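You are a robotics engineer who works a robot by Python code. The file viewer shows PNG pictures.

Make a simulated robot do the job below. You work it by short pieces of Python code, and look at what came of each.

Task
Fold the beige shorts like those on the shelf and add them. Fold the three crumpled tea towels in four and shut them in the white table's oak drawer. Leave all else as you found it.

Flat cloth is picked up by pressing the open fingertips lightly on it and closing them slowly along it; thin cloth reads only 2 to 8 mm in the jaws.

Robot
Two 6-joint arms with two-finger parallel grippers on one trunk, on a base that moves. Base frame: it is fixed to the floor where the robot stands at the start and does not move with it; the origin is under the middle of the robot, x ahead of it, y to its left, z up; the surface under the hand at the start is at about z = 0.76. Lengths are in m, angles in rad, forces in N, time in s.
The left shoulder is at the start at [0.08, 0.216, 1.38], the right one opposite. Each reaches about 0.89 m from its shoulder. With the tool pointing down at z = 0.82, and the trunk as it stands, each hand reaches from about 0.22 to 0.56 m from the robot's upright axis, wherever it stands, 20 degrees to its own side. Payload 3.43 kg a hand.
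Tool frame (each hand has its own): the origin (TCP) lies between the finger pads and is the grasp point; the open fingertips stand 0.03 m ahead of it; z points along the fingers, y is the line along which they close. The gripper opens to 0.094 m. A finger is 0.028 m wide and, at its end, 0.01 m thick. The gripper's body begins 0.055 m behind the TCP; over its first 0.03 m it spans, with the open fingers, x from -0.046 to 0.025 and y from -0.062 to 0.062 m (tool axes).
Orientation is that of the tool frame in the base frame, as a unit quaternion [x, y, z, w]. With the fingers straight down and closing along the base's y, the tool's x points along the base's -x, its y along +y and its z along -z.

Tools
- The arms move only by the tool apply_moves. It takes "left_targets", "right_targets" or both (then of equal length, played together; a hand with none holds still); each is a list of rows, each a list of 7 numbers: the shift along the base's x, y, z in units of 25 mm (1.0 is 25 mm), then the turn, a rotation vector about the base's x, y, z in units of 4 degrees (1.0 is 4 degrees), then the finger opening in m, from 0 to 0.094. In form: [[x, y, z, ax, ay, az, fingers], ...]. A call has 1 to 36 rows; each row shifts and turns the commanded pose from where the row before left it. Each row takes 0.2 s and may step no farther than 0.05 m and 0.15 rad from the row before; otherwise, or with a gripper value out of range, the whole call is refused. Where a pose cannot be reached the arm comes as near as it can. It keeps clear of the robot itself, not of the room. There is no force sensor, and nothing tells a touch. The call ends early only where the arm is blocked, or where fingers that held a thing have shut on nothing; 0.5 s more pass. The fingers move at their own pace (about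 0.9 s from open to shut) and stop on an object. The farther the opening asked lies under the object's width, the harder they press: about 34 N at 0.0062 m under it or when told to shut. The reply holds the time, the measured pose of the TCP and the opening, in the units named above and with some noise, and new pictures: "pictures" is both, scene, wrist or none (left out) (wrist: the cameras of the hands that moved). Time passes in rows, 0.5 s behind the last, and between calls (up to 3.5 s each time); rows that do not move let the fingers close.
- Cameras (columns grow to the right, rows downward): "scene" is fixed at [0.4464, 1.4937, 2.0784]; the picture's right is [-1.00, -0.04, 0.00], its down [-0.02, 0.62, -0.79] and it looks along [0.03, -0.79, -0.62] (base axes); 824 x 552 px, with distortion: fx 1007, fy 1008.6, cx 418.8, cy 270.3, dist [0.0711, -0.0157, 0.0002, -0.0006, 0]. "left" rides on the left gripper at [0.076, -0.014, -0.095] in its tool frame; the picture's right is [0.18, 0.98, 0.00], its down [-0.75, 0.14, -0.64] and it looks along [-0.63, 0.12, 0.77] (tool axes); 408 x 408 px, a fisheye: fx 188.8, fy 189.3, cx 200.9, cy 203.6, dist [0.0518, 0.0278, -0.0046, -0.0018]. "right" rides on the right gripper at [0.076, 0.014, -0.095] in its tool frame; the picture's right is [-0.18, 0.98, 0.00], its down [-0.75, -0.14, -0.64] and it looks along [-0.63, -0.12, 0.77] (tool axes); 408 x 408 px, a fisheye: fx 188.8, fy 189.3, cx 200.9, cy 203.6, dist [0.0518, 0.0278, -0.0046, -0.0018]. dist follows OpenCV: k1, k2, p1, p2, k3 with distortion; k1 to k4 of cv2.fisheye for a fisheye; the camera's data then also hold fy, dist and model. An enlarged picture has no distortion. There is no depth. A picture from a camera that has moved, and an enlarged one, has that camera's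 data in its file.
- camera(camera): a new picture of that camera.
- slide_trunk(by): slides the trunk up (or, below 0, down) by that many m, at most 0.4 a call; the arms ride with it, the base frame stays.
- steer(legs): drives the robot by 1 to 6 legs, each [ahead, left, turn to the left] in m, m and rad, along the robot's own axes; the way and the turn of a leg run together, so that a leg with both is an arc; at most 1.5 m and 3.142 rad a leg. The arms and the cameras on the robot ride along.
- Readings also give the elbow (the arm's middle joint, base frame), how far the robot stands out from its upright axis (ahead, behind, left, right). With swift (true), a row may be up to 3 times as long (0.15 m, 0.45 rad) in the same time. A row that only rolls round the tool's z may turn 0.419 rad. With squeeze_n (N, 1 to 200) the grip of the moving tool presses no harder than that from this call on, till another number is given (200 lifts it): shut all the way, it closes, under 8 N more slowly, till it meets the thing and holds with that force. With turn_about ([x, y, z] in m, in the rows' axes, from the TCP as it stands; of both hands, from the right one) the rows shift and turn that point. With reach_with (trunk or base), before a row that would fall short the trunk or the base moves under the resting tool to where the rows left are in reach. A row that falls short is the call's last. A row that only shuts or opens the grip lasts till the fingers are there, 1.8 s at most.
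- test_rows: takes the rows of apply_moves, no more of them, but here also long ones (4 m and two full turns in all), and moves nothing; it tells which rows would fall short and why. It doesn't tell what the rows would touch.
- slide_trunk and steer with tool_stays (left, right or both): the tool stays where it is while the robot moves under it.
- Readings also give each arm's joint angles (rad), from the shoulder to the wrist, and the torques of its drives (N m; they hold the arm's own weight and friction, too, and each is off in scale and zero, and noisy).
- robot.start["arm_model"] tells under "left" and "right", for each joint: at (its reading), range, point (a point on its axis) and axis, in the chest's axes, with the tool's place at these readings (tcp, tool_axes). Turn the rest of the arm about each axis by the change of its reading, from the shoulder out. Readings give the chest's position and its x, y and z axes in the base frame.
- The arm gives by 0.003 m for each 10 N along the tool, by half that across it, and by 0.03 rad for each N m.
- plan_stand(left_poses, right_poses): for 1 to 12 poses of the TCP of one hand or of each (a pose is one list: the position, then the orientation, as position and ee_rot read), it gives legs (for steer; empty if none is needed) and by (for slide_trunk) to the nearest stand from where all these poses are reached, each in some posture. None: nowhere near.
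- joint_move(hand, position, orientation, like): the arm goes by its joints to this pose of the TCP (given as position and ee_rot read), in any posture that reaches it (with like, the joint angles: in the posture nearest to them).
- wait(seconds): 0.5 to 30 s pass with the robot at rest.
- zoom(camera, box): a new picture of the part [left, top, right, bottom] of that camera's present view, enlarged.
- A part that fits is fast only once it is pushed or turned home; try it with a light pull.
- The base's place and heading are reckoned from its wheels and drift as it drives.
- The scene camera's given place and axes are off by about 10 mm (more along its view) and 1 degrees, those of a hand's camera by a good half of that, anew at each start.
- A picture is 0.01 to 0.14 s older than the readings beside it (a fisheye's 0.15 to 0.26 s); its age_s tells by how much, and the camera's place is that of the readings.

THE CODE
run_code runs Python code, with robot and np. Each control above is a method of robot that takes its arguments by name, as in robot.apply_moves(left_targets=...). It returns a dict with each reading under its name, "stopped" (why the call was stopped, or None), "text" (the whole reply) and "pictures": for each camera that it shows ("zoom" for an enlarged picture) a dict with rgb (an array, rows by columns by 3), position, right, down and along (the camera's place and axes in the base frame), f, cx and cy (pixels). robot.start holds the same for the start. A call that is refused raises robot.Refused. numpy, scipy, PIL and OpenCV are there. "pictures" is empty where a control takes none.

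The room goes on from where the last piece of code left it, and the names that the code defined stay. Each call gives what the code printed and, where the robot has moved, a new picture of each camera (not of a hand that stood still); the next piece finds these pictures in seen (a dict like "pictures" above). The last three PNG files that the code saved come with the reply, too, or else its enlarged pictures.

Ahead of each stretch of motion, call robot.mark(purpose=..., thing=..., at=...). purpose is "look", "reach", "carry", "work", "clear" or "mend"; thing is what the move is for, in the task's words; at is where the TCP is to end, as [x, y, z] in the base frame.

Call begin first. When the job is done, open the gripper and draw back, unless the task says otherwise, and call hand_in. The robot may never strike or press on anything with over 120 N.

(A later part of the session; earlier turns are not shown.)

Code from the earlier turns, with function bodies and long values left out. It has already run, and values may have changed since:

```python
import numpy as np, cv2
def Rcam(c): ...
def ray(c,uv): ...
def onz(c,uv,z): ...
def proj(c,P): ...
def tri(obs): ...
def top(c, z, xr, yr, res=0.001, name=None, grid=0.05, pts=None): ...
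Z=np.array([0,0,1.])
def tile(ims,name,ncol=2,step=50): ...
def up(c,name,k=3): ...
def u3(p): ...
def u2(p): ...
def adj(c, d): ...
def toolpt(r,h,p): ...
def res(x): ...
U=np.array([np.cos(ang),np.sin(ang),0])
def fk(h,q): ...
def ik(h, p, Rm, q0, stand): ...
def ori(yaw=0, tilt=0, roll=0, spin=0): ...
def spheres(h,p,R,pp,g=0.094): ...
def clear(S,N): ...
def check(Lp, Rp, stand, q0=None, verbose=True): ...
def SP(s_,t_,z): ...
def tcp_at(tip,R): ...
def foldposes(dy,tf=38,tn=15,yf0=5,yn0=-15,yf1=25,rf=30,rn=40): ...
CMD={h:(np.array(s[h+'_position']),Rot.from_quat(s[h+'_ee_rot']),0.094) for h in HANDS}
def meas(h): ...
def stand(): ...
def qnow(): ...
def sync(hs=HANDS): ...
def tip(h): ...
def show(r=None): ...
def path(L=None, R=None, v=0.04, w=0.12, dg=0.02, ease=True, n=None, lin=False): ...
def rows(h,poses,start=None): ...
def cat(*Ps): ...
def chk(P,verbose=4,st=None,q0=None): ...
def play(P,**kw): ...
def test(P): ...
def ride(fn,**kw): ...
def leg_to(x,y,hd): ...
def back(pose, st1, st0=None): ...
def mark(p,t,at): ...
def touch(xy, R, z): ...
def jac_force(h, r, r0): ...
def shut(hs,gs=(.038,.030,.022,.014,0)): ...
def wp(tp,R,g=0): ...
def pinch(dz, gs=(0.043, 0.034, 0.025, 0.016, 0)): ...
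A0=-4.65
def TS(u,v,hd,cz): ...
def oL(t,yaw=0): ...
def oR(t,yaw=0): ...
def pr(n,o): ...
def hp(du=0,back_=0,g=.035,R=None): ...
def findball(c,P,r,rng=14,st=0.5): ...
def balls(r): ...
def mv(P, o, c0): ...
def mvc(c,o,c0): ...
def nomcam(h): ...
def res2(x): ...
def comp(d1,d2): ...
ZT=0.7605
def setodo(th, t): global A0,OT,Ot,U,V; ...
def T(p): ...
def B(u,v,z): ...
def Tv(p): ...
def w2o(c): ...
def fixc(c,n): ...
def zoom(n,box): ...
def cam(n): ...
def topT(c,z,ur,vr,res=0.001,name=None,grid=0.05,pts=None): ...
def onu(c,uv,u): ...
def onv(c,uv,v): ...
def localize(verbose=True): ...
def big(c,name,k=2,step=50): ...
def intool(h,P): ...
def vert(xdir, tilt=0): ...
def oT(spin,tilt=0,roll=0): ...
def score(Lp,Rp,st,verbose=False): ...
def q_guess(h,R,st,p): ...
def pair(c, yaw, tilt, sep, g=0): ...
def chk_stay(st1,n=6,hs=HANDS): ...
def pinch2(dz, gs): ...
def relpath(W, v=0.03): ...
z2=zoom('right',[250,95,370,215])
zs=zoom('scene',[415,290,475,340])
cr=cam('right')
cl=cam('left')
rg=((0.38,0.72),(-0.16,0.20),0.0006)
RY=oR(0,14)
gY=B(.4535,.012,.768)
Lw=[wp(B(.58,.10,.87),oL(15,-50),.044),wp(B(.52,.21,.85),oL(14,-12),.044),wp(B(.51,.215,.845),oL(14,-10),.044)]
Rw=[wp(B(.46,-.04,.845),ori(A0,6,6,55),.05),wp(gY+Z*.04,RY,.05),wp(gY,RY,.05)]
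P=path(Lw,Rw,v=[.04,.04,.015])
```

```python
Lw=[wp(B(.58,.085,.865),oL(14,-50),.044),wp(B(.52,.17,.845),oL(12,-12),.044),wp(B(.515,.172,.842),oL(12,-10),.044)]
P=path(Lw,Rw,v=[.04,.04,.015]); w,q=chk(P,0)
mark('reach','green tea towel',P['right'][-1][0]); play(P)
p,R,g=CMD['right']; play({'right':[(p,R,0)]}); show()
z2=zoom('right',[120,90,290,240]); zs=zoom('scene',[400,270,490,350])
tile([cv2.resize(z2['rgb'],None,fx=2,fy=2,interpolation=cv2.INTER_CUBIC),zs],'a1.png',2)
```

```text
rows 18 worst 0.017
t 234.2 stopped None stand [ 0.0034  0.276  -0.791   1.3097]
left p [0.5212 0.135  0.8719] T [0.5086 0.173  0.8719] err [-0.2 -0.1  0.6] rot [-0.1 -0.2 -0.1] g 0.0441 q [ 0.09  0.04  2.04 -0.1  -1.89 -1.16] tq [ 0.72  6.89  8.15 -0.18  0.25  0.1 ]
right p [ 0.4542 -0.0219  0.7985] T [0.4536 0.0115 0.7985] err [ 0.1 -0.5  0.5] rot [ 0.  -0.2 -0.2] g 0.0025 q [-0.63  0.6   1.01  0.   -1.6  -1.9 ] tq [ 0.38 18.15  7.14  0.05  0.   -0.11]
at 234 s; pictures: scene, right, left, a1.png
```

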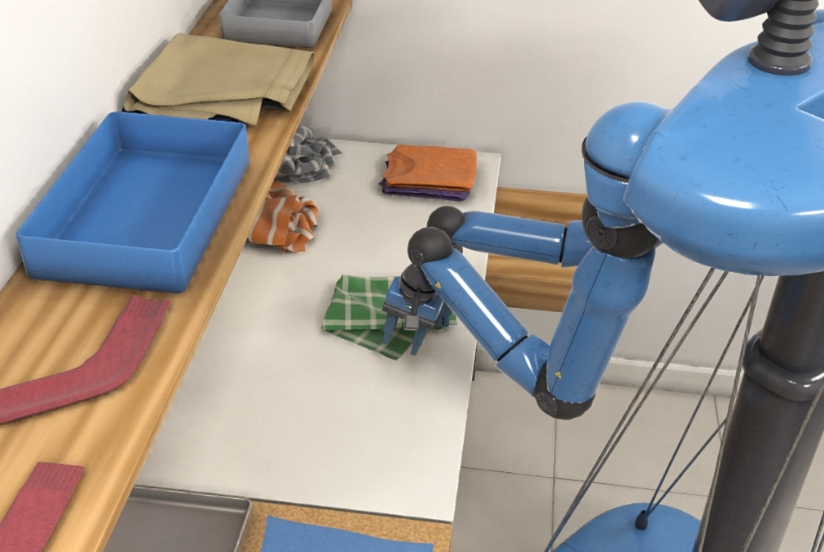

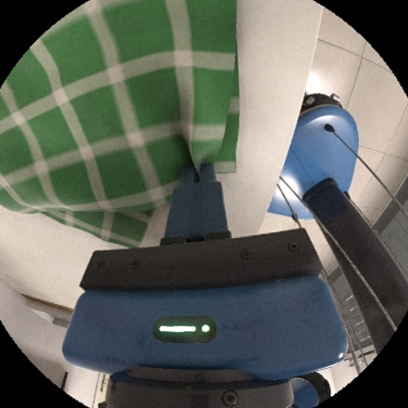

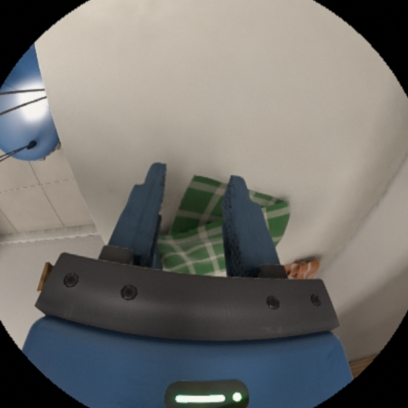

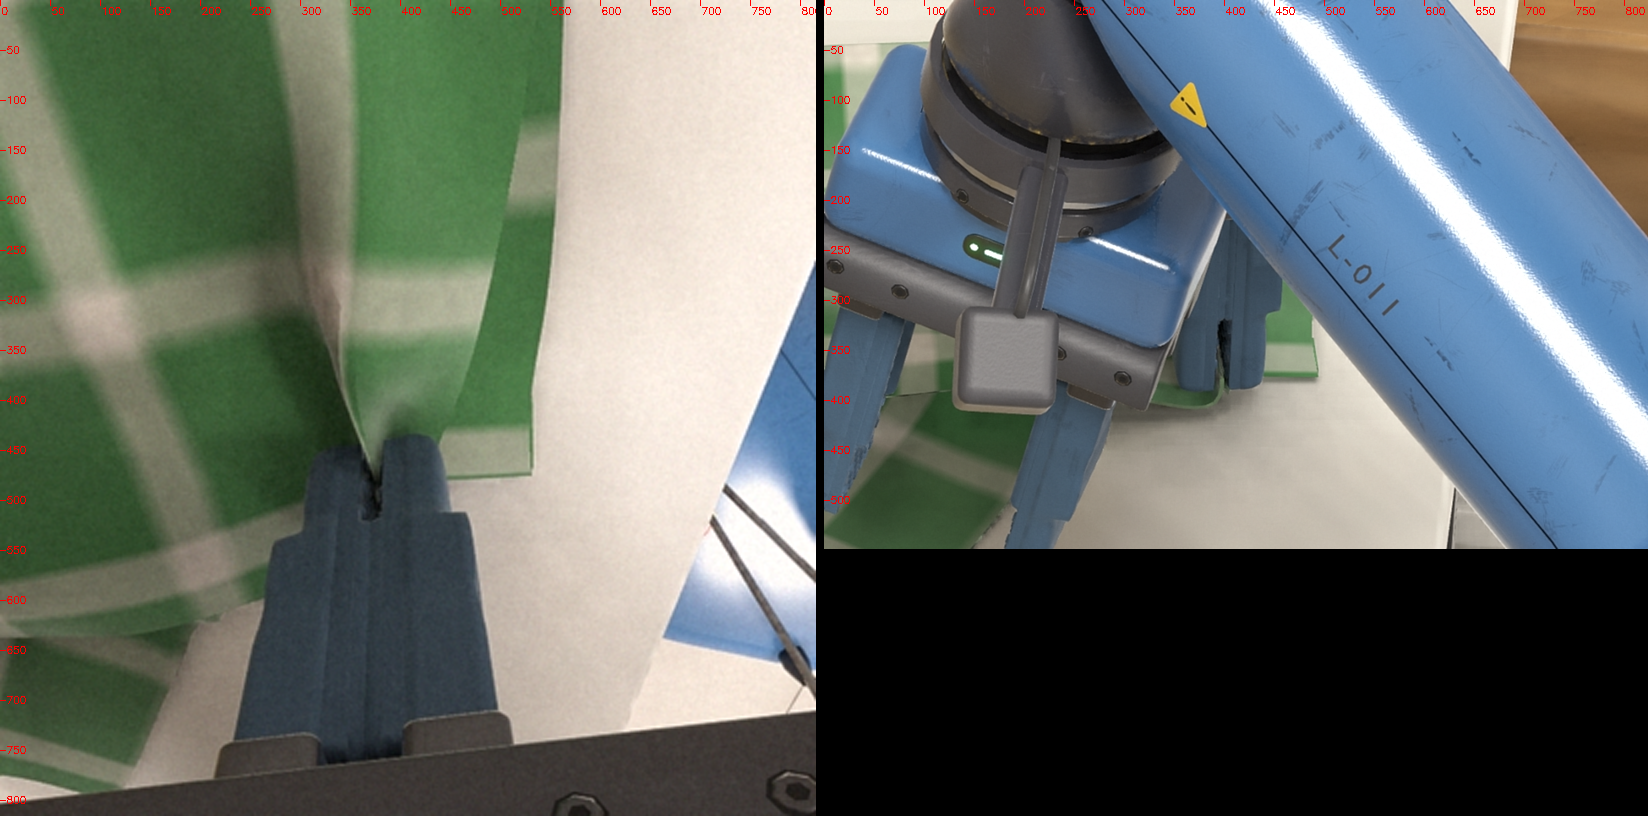

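```python
Rw=[wp(B(.458,-.02,.85),ori(A0-10,6,0,85)),wp(B(.468,-.12,.91),ori(A0-20,18,0,30)),wp(B(.475,-.22,.885),ori(A0-20,24,0,-30))]
Lw=[wp(B(.512,.165,.842),oL(11,-9),.044),wp(B(.495,.11,.84),oL(7,-4),.044),wp(B(.47,.04,.83),oL(2,0),.044)]
P=path(Lw,Rw,v=.035,w=.14); w,q=chk(P,3)
if w>0.003:
    mark('mend','green tea towel',P['right'][-1][0]); play(P); show()
    zs=zoom('scene',[310,210,500,390]); tile([zs],'a1.png',1)
```

```text
0 l e0.000 q[ 0.09  0.05  2.03 -0.1  -1.89 -1.16] dq0.01 m0.12 (0.123, 'table', 'finger') | r e0.000 q[-0.62  0.6   1.04  0.   -1.62 -1.85] dq0.04 m0.38 (0.066, 'table', 'finger') | arms 0.080 body/flange
 3 l e0.000 q[ 0.08  0.06  2.02 -0.09 -1.91 -1.13] dq0.01 m0.10 (0.124, 'table', 'finger') | r e0.000 q[-0.58  0.57  1.29 -0.   -1.76 -1.51] dq0.12 m0.24 (0.131, 'table', 'finger') | arms 0.085 body/body
 6 l e0.000 q[ 0.04  0.09  1.99 -0.09 -1.93 -1.07] dq0.02 m0.08 (0.124, 'table', 'finger') | r e0.000 q[-0.52  0.56  1.41  0.01 -1.79 -1.15] dq0.12 m0.22 (0.164, 'table', 'finger') | arms 0.109 body/body
 9 l e0.000 q[-0.01  0.12  1.94 -0.09 -1.95 -0.99] dq0.03 m0.06 (0.124, 'table', 'finger') | r e0.000 q[-0.46  0.56  1.47  0.01 -1.78 -0.8 ] dq0.12 m0.23 (0.187, 'table', 'finger') | arms 0.118 body/body
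12 l e0.000 q[-0.06  0.17  1.89 -0.08 -1.96 -0.9 ] dq0.03 m0.05 (0.124, 'table', 'finger') | r e0.000 q[-0.41  0.56  1.48 -0.01 -1.72 -0.44] dq0.12 m0.28 (0.195, 'table', 'finger') | arms 0.116 body/body
15 l e0.000 q[-0.1   0.21  1.82 -0.06 -1.97 -0.82] dq0.03 m0.04 (0.122, 'table', 'finger') | r e0.000 q[-0.34  0.57  1.44  0.02 -1.65 -0.09] dq0.12 m0.36 (0.192, 'table', 'finger') | arms 0.126 body/body
18 l e0.000 q[-0.16  0.26  1.74 -0.04 -1.96 -0.73] dq0.03 m0.04 (0.118, 'table', 'finger') | r e0.000 q[-0.27  0.58  1.37  0.05 -1.55  0.26] dq0.12 m0.46 (0.179, 'table', 'finger') | arms 0.134 body/cam
20 l e0.000 q[-0.18  0.28  1.7  -0.03 -1.96 -0.69] dq0.01 m0.05 (0.117, 'table', 'finger') | r e0.000 q[-0.24  0.59  1.32  0.05 -1.49  0.41] dq0.05 m0.51 (0.169, 'table', 'finger') | arms 0.121 body/cam
rows 21 worst 0.006
t 238.8 stopped None stand [ 0.0034  0.276  -0.791   1.3097]
left p [0.4712 0.0048 0.8606] T [0.4686 0.0394 0.8606] err [-0.4 -0.6  0.6] rot [ 0.3 -0.4 -0.1] g 0.0441 q [-0.18  0.28  1.7  -0.04 -1.96 -0.69] tq [ 1.1   9.63  8.56 -0.06  0.    0.05]
right p [ 0.4469 -0.2494  0.9126] T [ 0.4635 -0.2159  0.9126] err [-0.1 -0.1  0.2] rot [-0.1  0.  -0.1] g 0.0023 q [-0.24  0.58  1.34  0.04 -1.5   0.41] tq [ 0.3  18.7   7.58  0.17  0.43 -0.11]
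at 239 s; pictures: scene, right, left, a1.png
```

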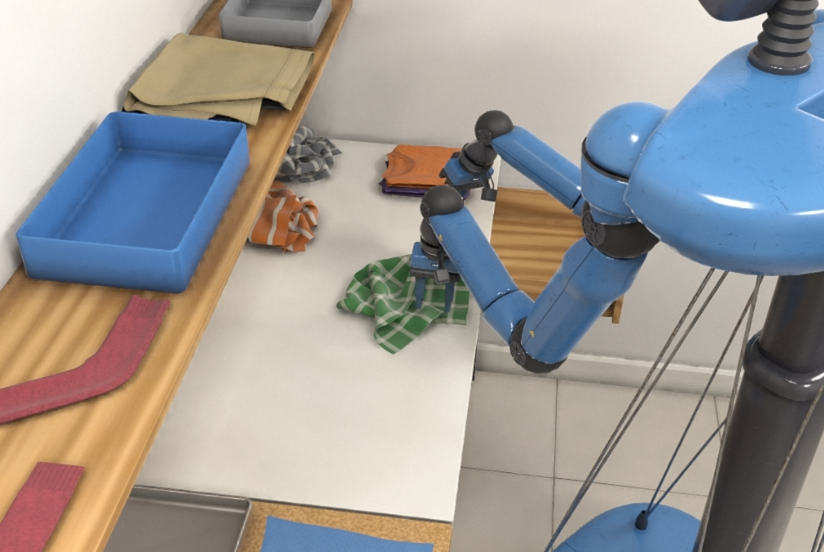

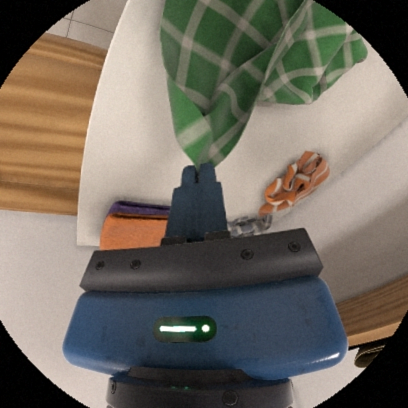

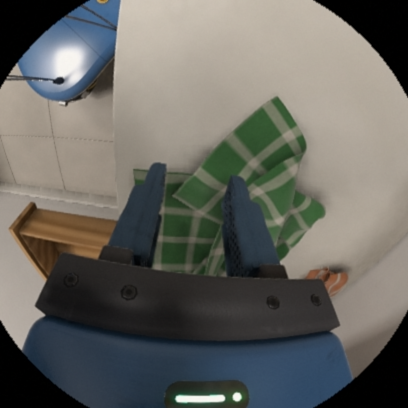

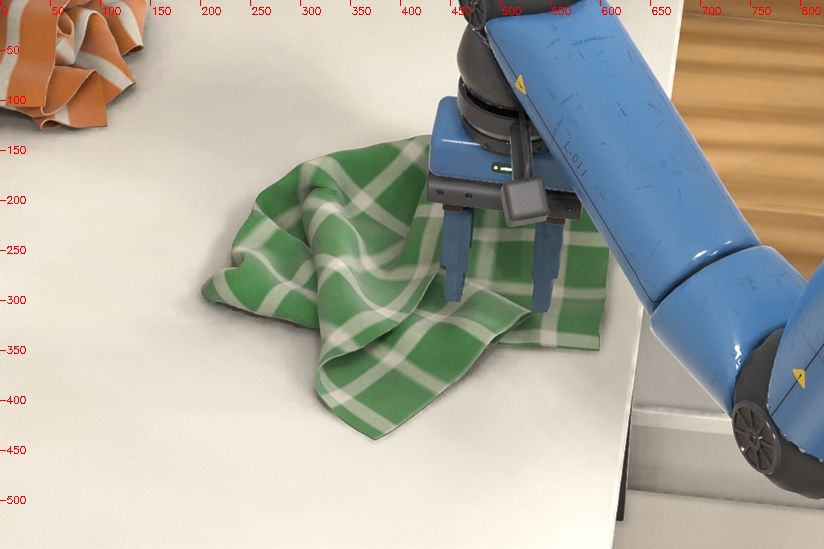

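```python
z1=zoom('left',[110,130,230,250]); zs=zoom('scene',[420,295,490,345])
tile([cv2.resize(z1['rgb'],None,fx=2,fy=2,interpolation=cv2.INTER_CUBIC),zs],'a1.png',2)
rg=((0.37,0.52),(-0.07,0.09),0.00025)
tile([topT(zs,ZT+.003,*rg,grid=.02),topT(z1,ZT+.003,*rg,grid=.02)],'a2.png',2,0)
```

```text
at 239 s; pictures: a1.png, a2.png
```

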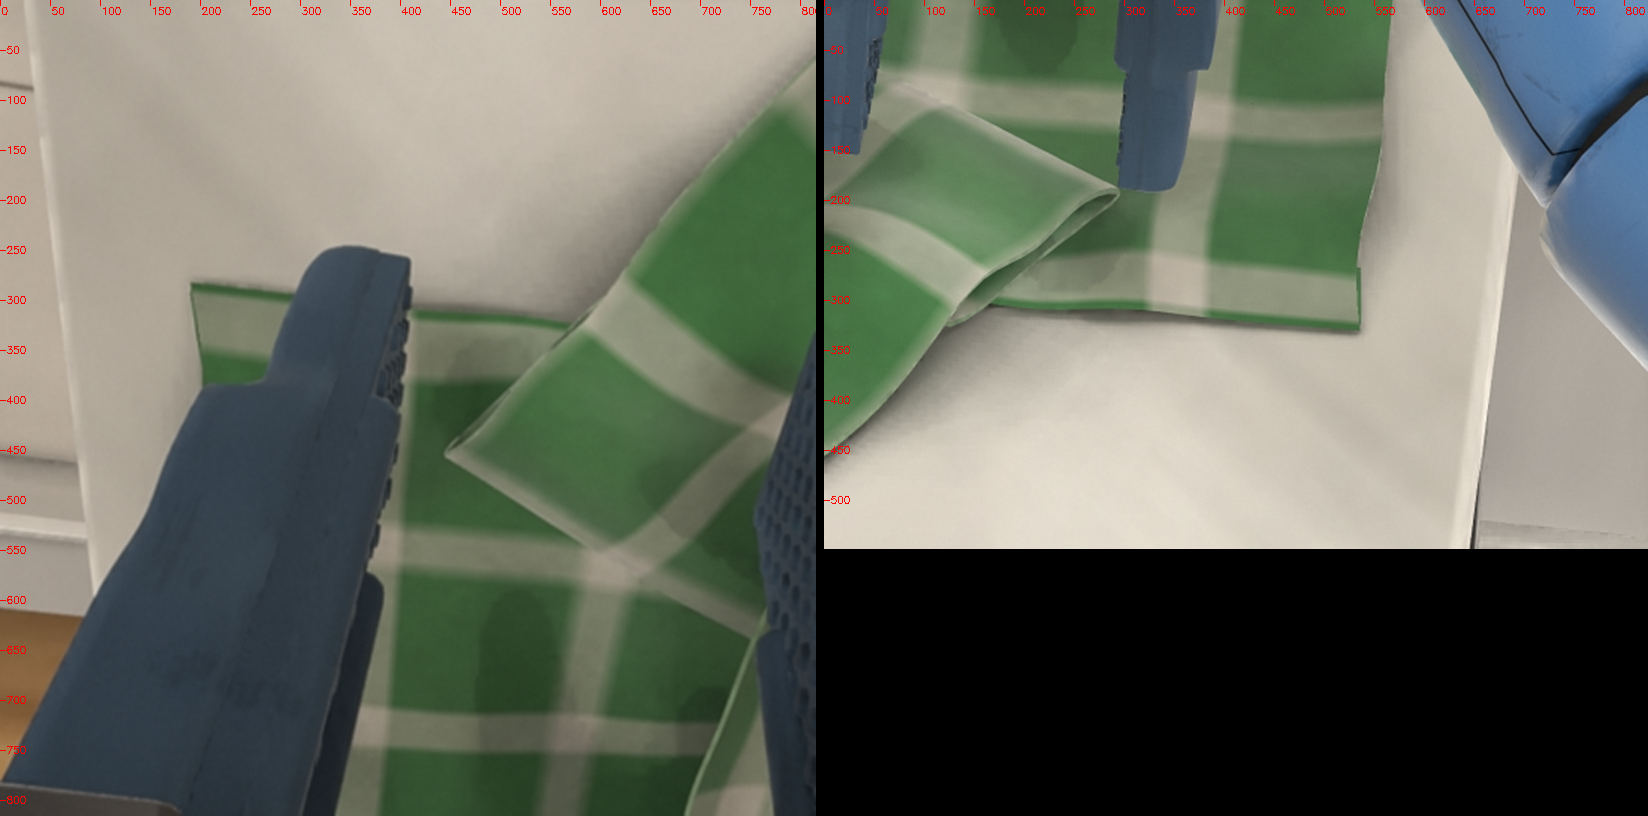

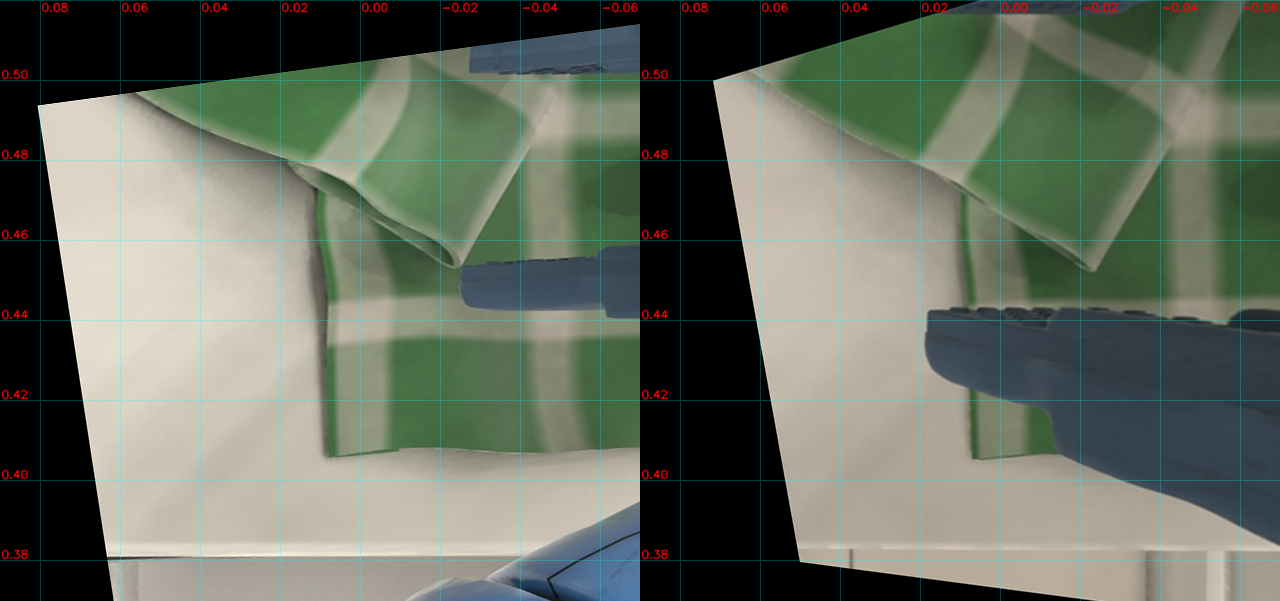

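```python
RL=oL(0); pD=touch(B(.4305,-.0055,0)[:2],RL,.7595)
P=path(L=[(pD+Z*.028,RL,.034),(pD,RL,.034)],v=[.025,.012]); w,q=chk(P,0)
mark('reach','green tea towel',pD); play(P); show()
play(pinch2({'left':0},(.027,.020,.013,0))); show()
z1=zoom('left',[120,110,290,260]); zs=zoom('scene',[420,290,490,345])
tile([cv2.resize(z1['rgb'],None,fx=2,fy=2,interpolation=cv2.INTER_CUBIC),zs],'a1.png',2)
```

```text
rows 7 worst 0.01
t 241.0 stopped None stand [ 0.0034  0.276  -0.791   1.3099]
left p [ 0.4296 -0.0376  0.793 ] T [ 0.4303 -0.006   0.793 ] err [-0.2 -0.5  3.5] rot [-0.1 -0.4 -0.1] g 0.0342 q [-0.3   0.3   1.46 -0.   -1.76 -0.56] tq [ 0.56  7.41  5.8  -0.12 -0.21  0.11]
right p [ 0.4463 -0.2486  0.9135] T [ 0.4628 -0.2152  0.9135] err [-0.7  0.7  1.1] rot [-0.3  0.1 -0. ] g 0.0023 q [-0.24  0.58  1.34  0.04 -1.5   0.41] tq [ 0.08 18.16  7.67  0.16  0.6  -0.02]
t 247.4 stopped None stand [ 0.0034  0.276  -0.791   1.3098]
left p [ 0.4302 -0.0379  0.793 ] T [ 0.4309 -0.0063  0.793 ] err [ 0.4 -0.8  3.5] rot [-0.3 -0.4  0.1] g 0.0011 q [-0.3   0.3   1.46 -0.   -1.75 -0.56] tq [ 0.06  7.55  5.24  0.11 -0.3   0.07]
right p [ 0.4466 -0.2487  0.9132] T [ 0.4631 -0.2152  0.9132] err [-0.4  0.6  0.8] rot [-0.1  0.  -0.1] g 0.0023 q [-0.24  0.58  1.34  0.04 -1.5   0.41] tq [ 0.16 18.39  7.75  0.17  0.49 -0.02]
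at 247 s; pictures: scene, left, a1.png
```

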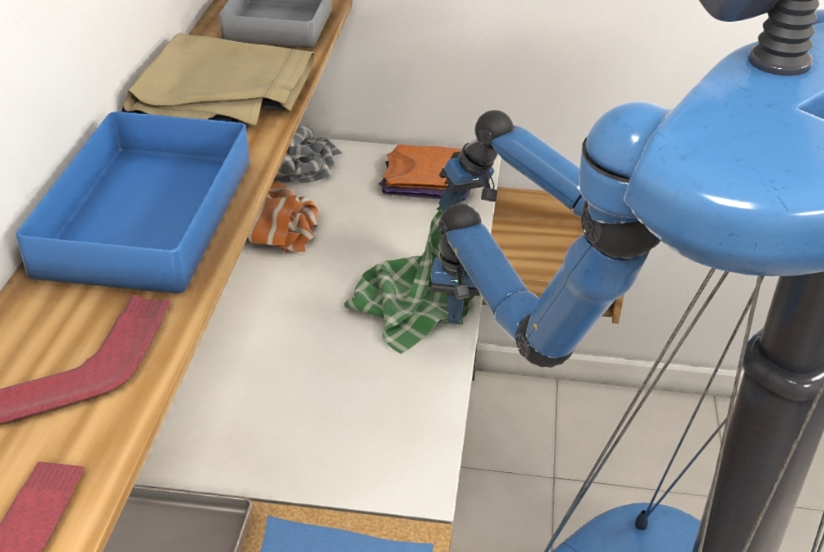

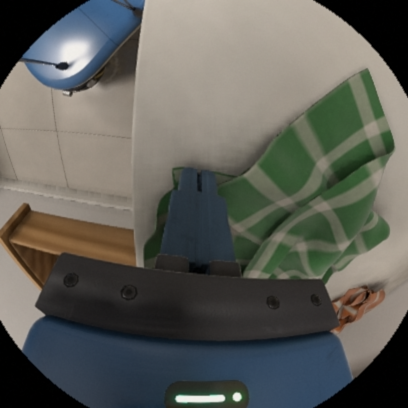

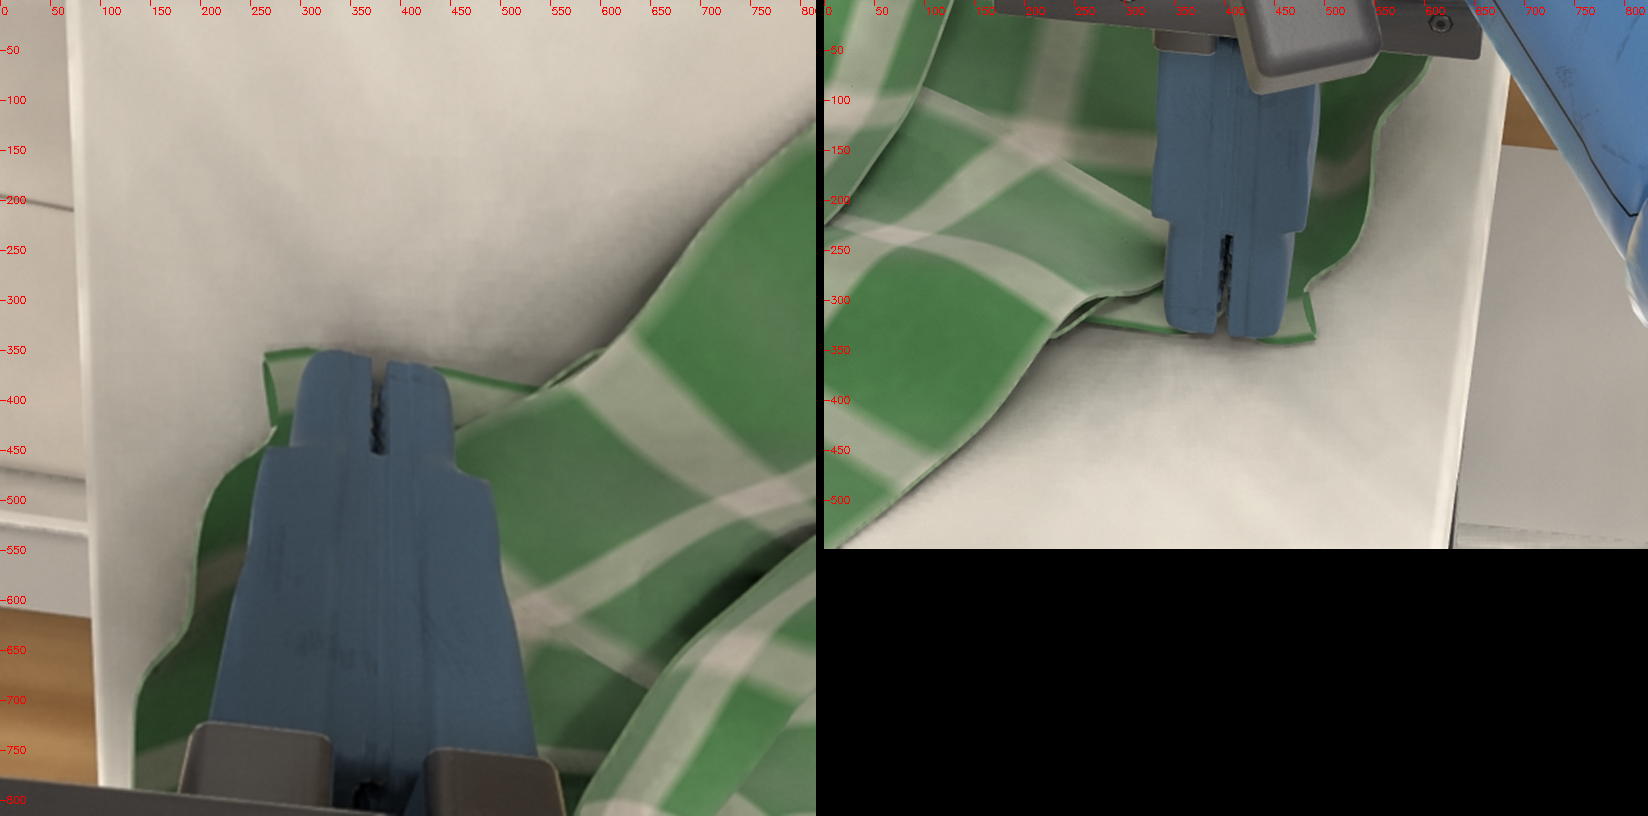

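```python
p,R,g=CMD['left']
P=path(L=[(p+Z*.032+U*.004,R,0)],v=.012,ease=False)
mark('work','green tea towel',P['left'][-1][0]); play(P); show()
z1=zoom('left',[120,110,290,260]); zs=zoom('scene',[410,280,490,345])
tile([cv2.resize(z1['rgb'],None,fx=2,fy=2,interpolation=cv2.INTER_CUBIC),zs],'a1.png',2)
```

```text
t 248.6 stopped None stand [ 0.0034  0.276  -0.791   1.3097]
left p [ 0.4335 -0.0376  0.8221] T [ 0.4342 -0.0057  0.8221] err [-0.3 -0.2  0.6] rot [ 0.1 -0.1  0.1] g 0.0006 q [-0.29  0.31  1.53 -0.   -1.85 -0.57] tq [ 0.33 11.02  8.4  -0.1  -0.16  0.07]
right p [ 0.447  -0.2491  0.9129] T [ 0.4636 -0.2156  0.9129] err [0.  0.2 0.5] rot [-0.1  0.  -0.1] g 0.0023 q [-0.24  0.58  1.34  0.04 -1.5   0.41] tq [ 0.12 18.32  7.63  0.16  0.51 -0.03]
at 249 s; pictures: scene, left, a1.png
```

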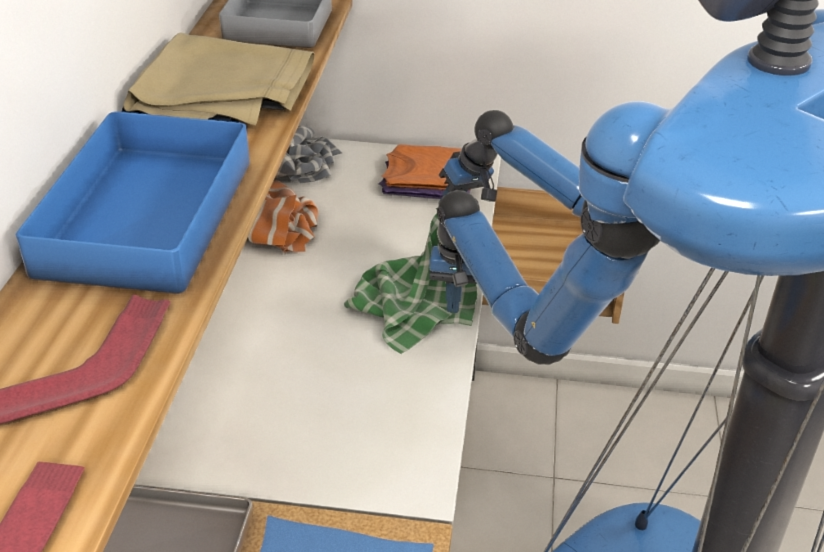

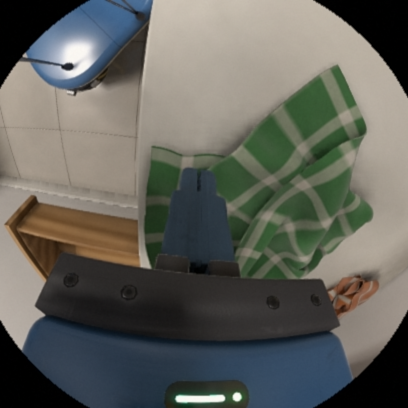

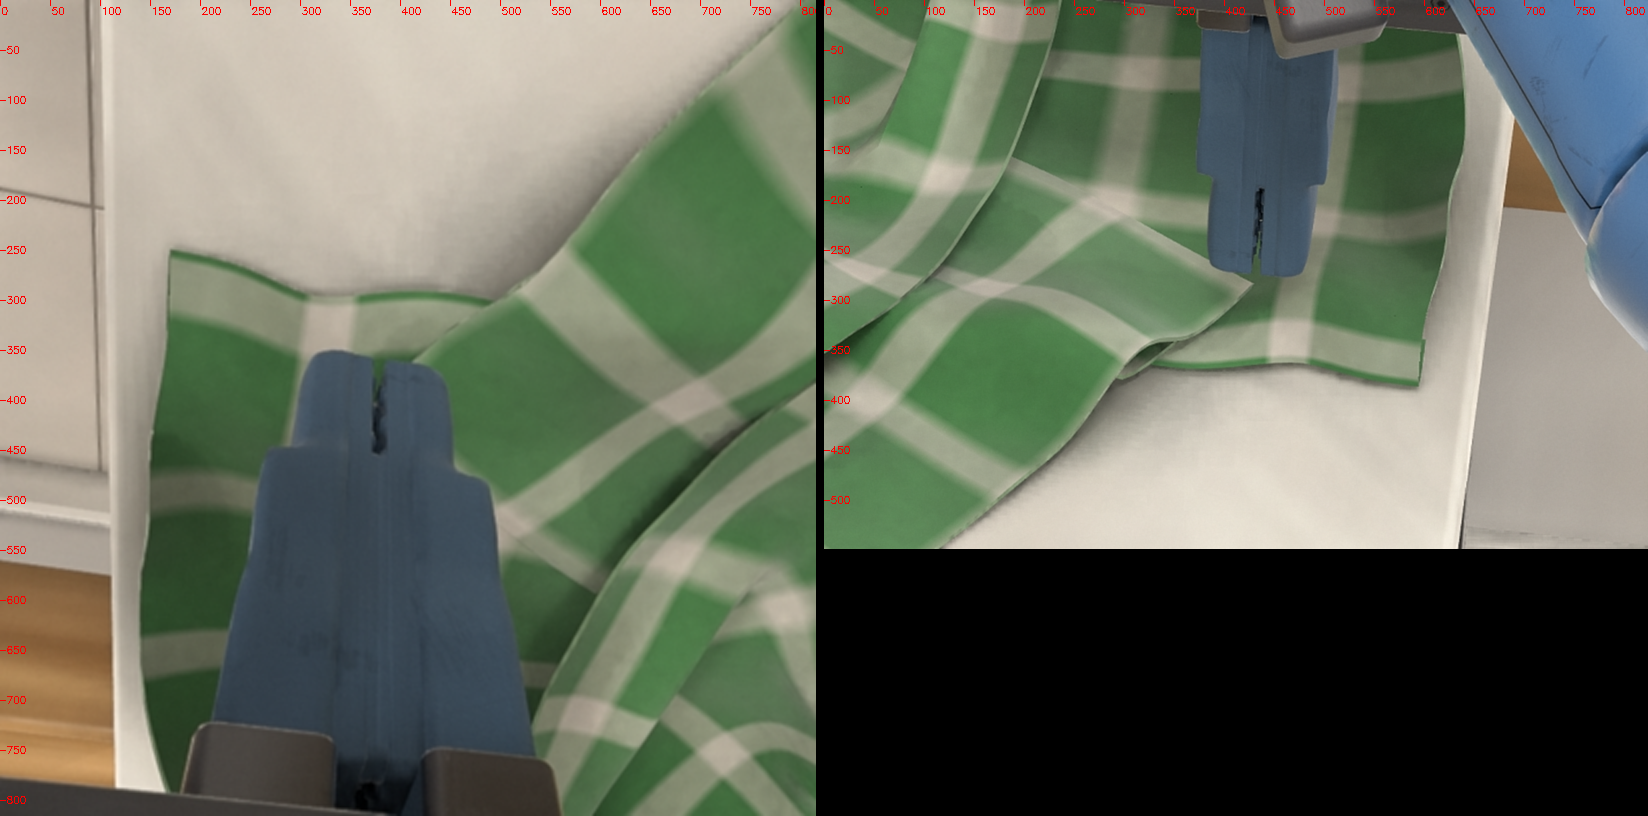

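```python
pr('A',[(z1,[[171/2,251/2]]),(zs,[[595,385]])])
print(T(onz(zs,[[428,285]],ZT+.006)), T(onz(zs,[[640,150],[625,260]],ZT+.004)))
rg=((0.37,0.52),(-0.09,0.07),0.00025)
tile([topT(zs,ZT+.003,*rg,grid=.02),topT(z1,ZT+.003,*rg,grid=.02)],'a2.png',2,0)
```

```text
A [0.3947 0.0072 0.7633] [0.0004 0.0004]
[[ 0.4374 -0.0188  0.7665]] [[ 0.3921 -0.0794  0.7645]
 [ 0.392  -0.0376  0.7645]]
at 249 s; pictures: a2.png
```

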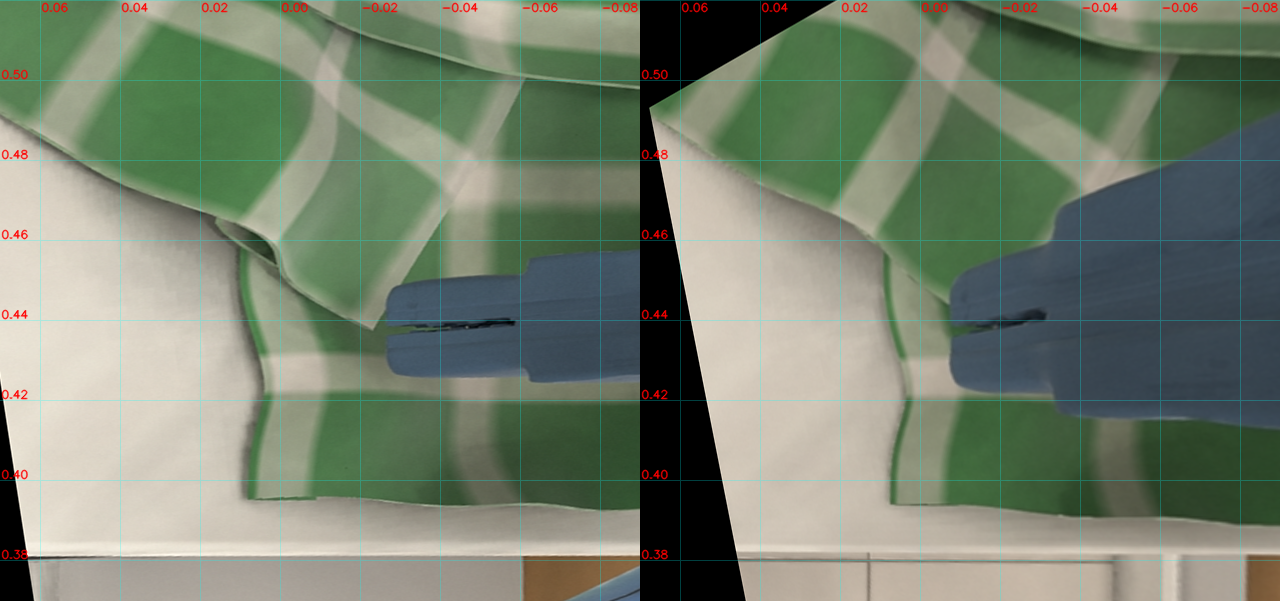

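```python
RL=oL(0); a=touch(B(.423,-.012,0)[:2],RL,.7612); b=a-U*.040
RE=oL(60,-8)
P0=path(L=[(a+Z*.012,RL,0),(a,RL,0)],v=[.02,.008],ease=False); old=dict(CMD); CMD['left']=P0['left'][-1]
P1=path(L=[(b,RL,0)],v=.012,ease=False); CMD['left']=P1['left'][-1]
P2=path(L=[(b+Z*.02,oL(3),0),wp(B(.345,-.012,.79),oL(35,-4),.03),wp(B(.325,-.012,.772),RE,.044)],v=[.015,.03,.03]); CMD.update(old)
P=cat(P0,P1,P2); w,q=chk(P,3); test(P)
CMD['left']=P['left'][-1]; P3=path(L=[wp(B(.374,-.012,.762),RE,.044)],v=.02); CMD.update(old); chk(P3,2,q0=q)
```

```text
0 l e0.000 q[-0.31  0.31  1.49 -0.   -1.8  -0.55] dq0.05 m0.21 (0.064, 'table', 'finger') | r e0.000 q[-0.24  0.59  1.32  0.05 -1.49  0.41] dq0.02 m0.51 (0.169, 'table', 'finger') | arms 0.065 fore/cam
 3 l e0.000 q[-0.33  0.29  1.47 -0.   -1.76 -0.52] dq0.02 m0.25 (0.049, 'table', 'finger') | r e0.000 q[-0.24  0.59  1.32  0.05 -1.49  0.41] dq0.00 m0.51 (0.169, 'table', 'finger') | arms 0.059 fore/cam
 6 l e0.000 q[-0.39  0.25  1.52 -0.   -1.78 -0.47] dq0.02 m0.23 (0.049, 'table', 'finger') | r e0.000 q[-0.24  0.59  1.32  0.05 -1.49  0.41] dq0.00 m0.51 (0.169, 'table', 'finger') | arms 0.057 fore/cam
 9 l e0.000 q[-0.45  0.22  1.63 -0.13 -1.79 -0.44] dq0.09 m0.22 (0.069, 'table', 'finger') | r e0.000 q[-0.24  0.59  1.32  0.05 -1.49  0.41] dq0.00 m0.51 (0.169, 'table', 'finger') | arms 0.066 fore/cam
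12 l e0.000 q[-0.69  0.12  1.7  -0.46 -1.69 -0.31] dq0.11 m0.31 (0.084, 'table', 'finger') | r e0.000 q[-0.24  0.59  1.32  0.05 -1.49  0.41] dq0.00 m0.51 (0.169, 'table', 'finger') | arms 0.029 fore/fore
15 l e0.000 q[-0.9   0.06  1.62 -0.8  -1.61 -0.12] dq0.11 m0.40 (0.1, 'table', 'finger') | r e0.000 q[-0.24  0.59  1.32  0.05 -1.49  0.41] dq0.00 m0.51 (0.169, 'table', 'finger') | arms 0.014 fore/upper
18 l e0.000 q[-1.02  0.06  1.43 -1.05 -1.55  0.08] dq0.04 m0.46 (0.103, 'table', 'finger') | r e0.000 q[-0.24  0.59  1.32  0.05 -1.49  0.41] dq0.00 m0.51 (0.169, 'table', 'finger') | arms 0.056 fore/upper
rows 19 worst 0.014
left hand would fall short: row 16, 17 (row 16: the arm would meet the other arm; short by 0.008 m and 0.105 rad; no clear posture reaches the last pose from here; it does with the base -0.071 m ahead and 0.071 to the left; it does with the tool turned by [0.052, 0.262, 0.0] rad about the base axes; with reach_with the robot looks for a place from which the rows are in reach)
 0 l e0.000 q[-1.    0.06  1.43 -1.05 -1.54  0.07] dq0.01 m0.47 (0.097, 'table', 'finger') | r e0.000 q[-0.24  0.59  1.32  0.05 -1.49  0.41] dq0.00 m0.51 (0.169, 'table', 'finger') | arms 0.058 fore/upper
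 2 l e0.000 q[-0.93  0.06  1.42 -1.05 -1.47  0.05] dq0.04 m0.54 (0.075, 'table', 'finger') | r e0.000 q[-0.24  0.59  1.32  0.05 -1.49  0.41] dq0.00 m0.51 (0.169, 'table', 'finger') | arms 0.068 fore/upper
 4 l e0.000 q[-0.89  0.06  1.41 -1.06 -1.42  0.04] dq0.02 m0.58 (0.062, 'table', 'finger') | r e0.000 q[-0.24  0.59  1.32  0.05 -1.49  0.41] dq0.00 m0.51 (0.169, 'table', 'finger') | arms 0.077 fore/upper
rows 5 worst 0.058
at 249 s; pictures: scene
```

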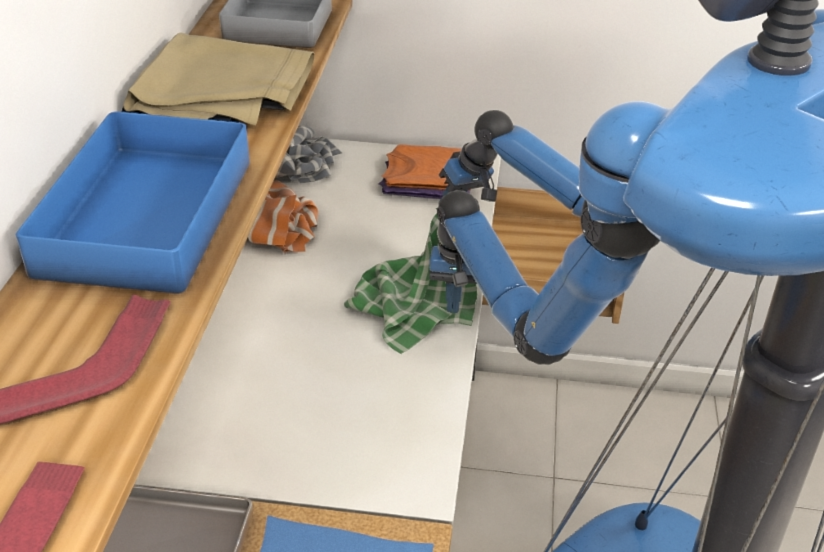

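```python
RE=oL(58,-26)
CMD['left']=P1['left'][-1]
P2=path(L=[(b+Z*.02,oL(3,-3),0),wp(B(.35,.0,.79),oL(34,-18),.03),wp(B(.33,.008,.772),RE,.044)],v=[.015,.03,.03]); CMD.update(old)
P=cat(P0,P1,P2); w,q=chk(P,3)
r=robot.test_rows(left_targets=rows('left',P['left'])); print(r['text'])
if 'every row' in r['text']:
    mark('mend','green tea towel',P['left'][-1][0]); play(P); show()
    z1=zoom('left',[110,100,300,260]); zs=zoom('scene',[440,285,530,350])
    tile([cv2.resize(z1['rgb'],None,fx=2,fy=2,interpolation=cv2.INTER_CUBIC),zs],'a1.png',2)
```

```text
0 l e0.000 q[-0.31  0.31  1.49 -0.   -1.8  -0.55] dq0.05 m0.21 (0.064, 'table', 'finger') | r e0.000 q[-0.24  0.59  1.32  0.05 -1.49  0.41] dq0.02 m0.51 (0.169, 'table', 'finger') | arms 0.065 fore/cam
 3 l e0.000 q[-0.33  0.29  1.47 -0.   -1.76 -0.52] dq0.02 m0.25 (0.049, 'table', 'finger') | r e0.000 q[-0.24  0.59  1.32  0.05 -1.49  0.41] dq0.00 m0.51 (0.169, 'table', 'finger') | arms 0.059 fore/cam
 6 l e0.000 q[-0.39  0.25  1.52 -0.   -1.78 -0.47] dq0.02 m0.23 (0.049, 'table', 'finger') | r e0.000 q[-0.24  0.59  1.32  0.05 -1.49  0.41] dq0.00 m0.51 (0.169, 'table', 'finger') | arms 0.057 fore/cam
 9 l e0.000 q[-0.45  0.21  1.64 -0.12 -1.77 -0.53] dq0.08 m0.23 (0.069, 'table', 'finger') | r e0.000 q[-0.24  0.59  1.32  0.05 -1.49  0.41] dq0.00 m0.51 (0.169, 'table', 'finger') | arms 0.070 flange/cam
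12 l e0.000 q[-0.64  0.05  1.8  -0.39 -1.62 -0.52] dq0.10 m0.39 (0.082, 'table', 'finger') | r e0.000 q[-0.24  0.59  1.32  0.05 -1.49  0.41] dq0.00 m0.51 (0.169, 'table', 'finger') | arms 0.057 fore/fore
15 l e0.000 q[-0.84 -0.1   1.82 -0.71 -1.41 -0.38] dq0.11 m0.60 (0.096, 'table', 'finger') | r e0.000 q[-0.24  0.59  1.32  0.05 -1.49  0.41] dq0.00 m0.51 (0.169, 'table', 'finger') | arms 0.057 fore/upper
18 l e0.000 q[-0.97 -0.17  1.7  -1.   -1.26 -0.15] dq0.06 m0.75 (0.097, 'table', 'finger') | r e0.000 q[-0.24  0.59  1.32  0.05 -1.49  0.41] dq0.00 m0.51 (0.169, 'table', 'finger') | arms 0.101 fore/upper
rows 19 worst 0.029
every row is in reach
t 253.3 stopped None stand [ 0.0034  0.276  -0.791   1.3097]
left p [ 0.3081 -0.0032  0.7886] T [0.3065 0.0191 0.7886] err [-0.6  0.   0.7] rot [0.  0.1 0.1] g 0.0451 q [-0.98 -0.17  1.7  -0.99 -1.26 -0.15] tq [ 1.03  4.35  8.96 -0.77  0.06  0.04]
right p [ 0.4469 -0.249   0.9129] T [ 0.4635 -0.2155  0.9129] err [-0.1  0.3  0.5] rot [-0.1  0.  -0.1] g 0.0023 q [-0.24  0.58  1.34  0.04 -1.5   0.41] tq [ 0.23 18.59  7.7   0.16  0.53 -0.01]
at 253 s; pictures: scene, left, a1.png
```

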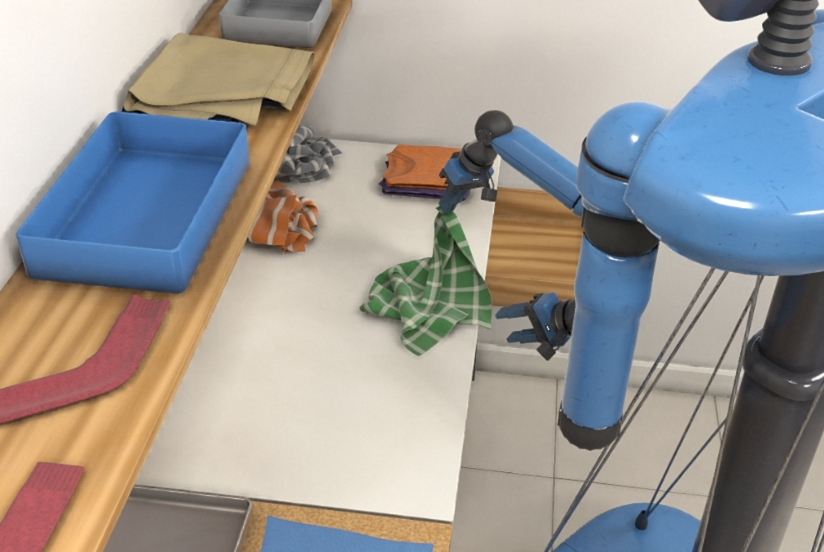

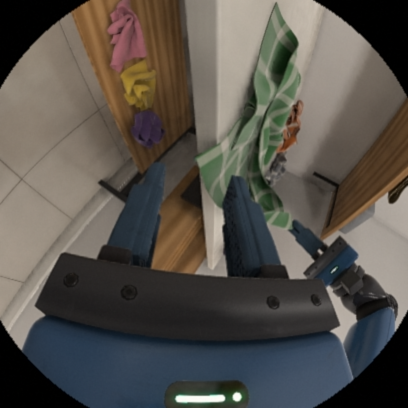

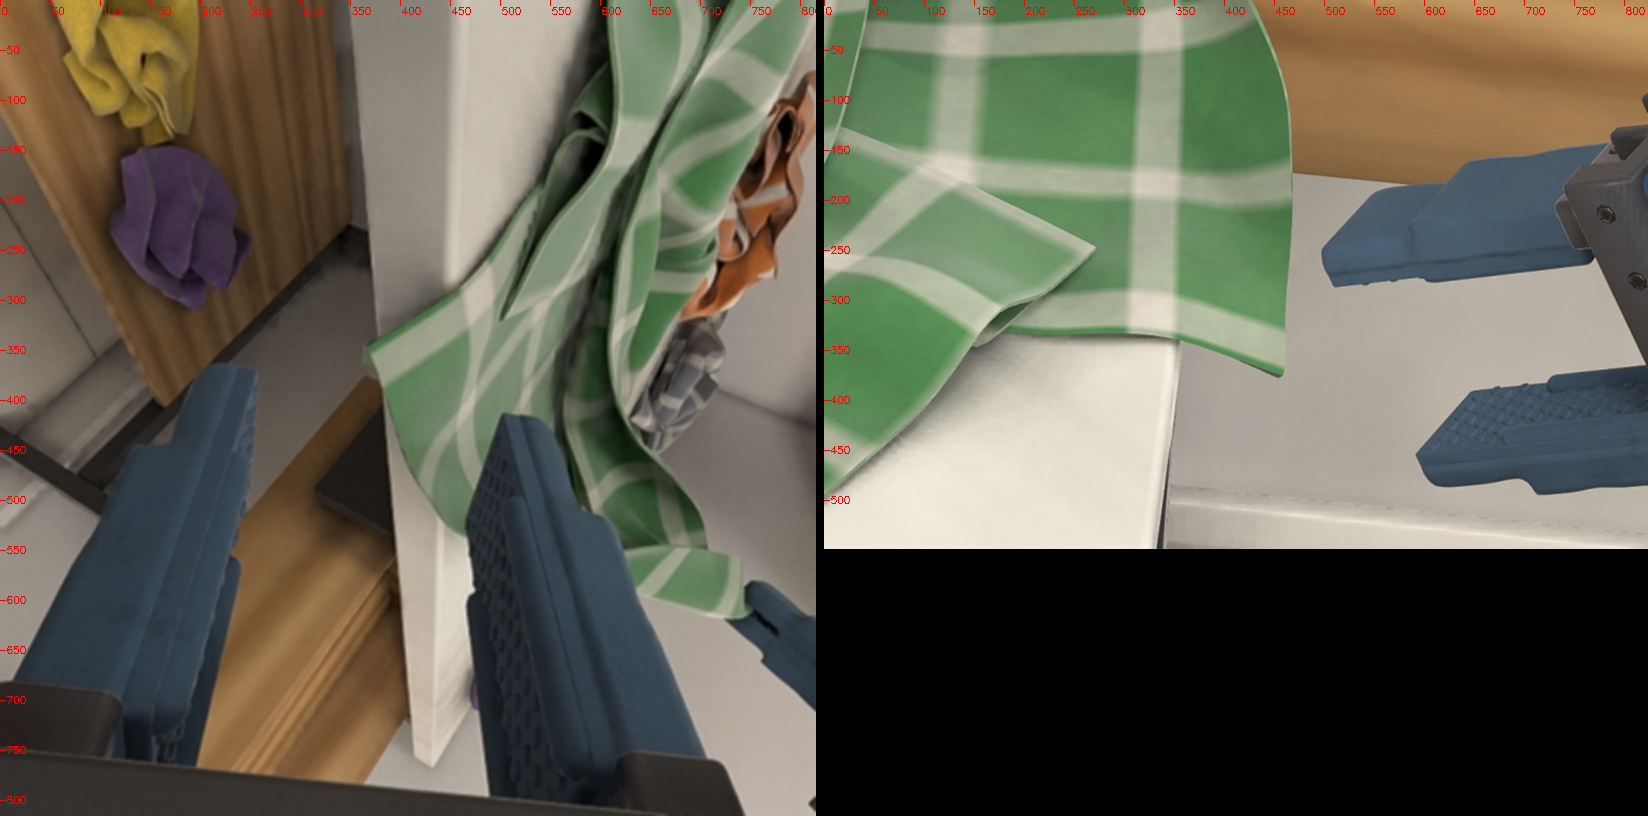

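```python
pr('A',[(z1,[[367/2,347/2]]),(zs,[[458,374]])])
pr('edge',[(z1,[[452/2,285/2]]),(zs,[[352,337]])])
pr('stripe2 end',[(z1,[[425/2,497/2]]),(zs,[[467,187]])])
tipE=B(.3735,-.010,.7615)
for sx in (-.014,.014):
    for sy in (-.022,-.032,.022,0):
        print(sx,sy,T(tipE+RE.apply([sx,sy,0])).round(4), T(tipE+RE.apply([sx,sy,-.025])).round(4))
```

```text
A [0.3574 0.0005 0.7525] [0. 0.]
edge [0.3831 0.0023 0.7612] [0.0008 0.0008]
stripe2 end [ 0.3587 -0.0538  0.7671] [0.0023 0.0023]
-0.014 -0.022 [ 0.3569 -0.0175  0.7428] [ 0.3378 -0.0082  0.7561]
-0.014 -0.032 [ 0.3521 -0.0151  0.7344] [ 0.3331 -0.0059  0.7476]
-0.014 0.022 [ 0.3778 -0.0277  0.7802] [ 0.3588 -0.0184  0.7934]
-0.014 0 [ 0.3674 -0.0226  0.7615] [ 0.3483 -0.0133  0.7747]
0.014 -0.022 [0.3692 0.0077 0.7428] [0.3501 0.017  0.7561]
0.014 -0.032 [0.3644 0.01   0.7344] [0.3453 0.0193 0.7476]
0.014 0.022 [ 0.3901 -0.0025  0.7802] [0.3711 0.0068 0.7934]
0.014 0 [0.3796 0.0026 0.7615] [0.3606 0.0119 0.7747]
at 253 s; pictures: none, as the robot has not moved
```

```python
P=path(L=[wp(B(.348,-.002,.759),RE,.044),wp(B(.3755,-.014,.760),RE,.044)],v=.016,ease=False)
P=cat(P,{'left':[wp(B(.376,-.014,.7635),RE,0),wp(B(.376,-.014,.7635),RE,0)]}); w,q=chk(P,0)
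mark('reach','green tea towel',P['left'][-1][0]); play(P); show()
z1=zoom('left',[110,100,300,260]); zs=zoom('scene',[440,285,530,350])
tile([cv2.resize(z1['rgb'],None,fx=2,fy=2,interpolation=cv2.INTER_CUBIC),zs],'a1.png',2)
```

```text
rows 6 worst 0.052
t 255.1 stopped None stand [ 0.0034  0.276  -0.791   1.3098]
left p [ 0.3524 -0.0293  0.7827] T [ 0.3527 -0.0035  0.7827] err [-0.5 -0.7  3.3] rot [-0.3 -0.2  0.1] g 0.0025 q [-0.82 -0.11  1.62 -0.98 -1.13 -0.22] tq [-0.24  3.11  5.75  0.01 -0.01  0.1 ]
right p [ 0.4467 -0.2488  0.9131] T [ 0.4632 -0.2153  0.9131] err [-0.3  0.5  0.7] rot [-0.1  0.  -0.1] g 0.0023 q [-0.24  0.58  1.34  0.04 -1.5   0.41] tq [ 0.24 18.19  7.68  0.18  0.49 -0.02]
at 255 s; pictures: scene, left, a1.png
```

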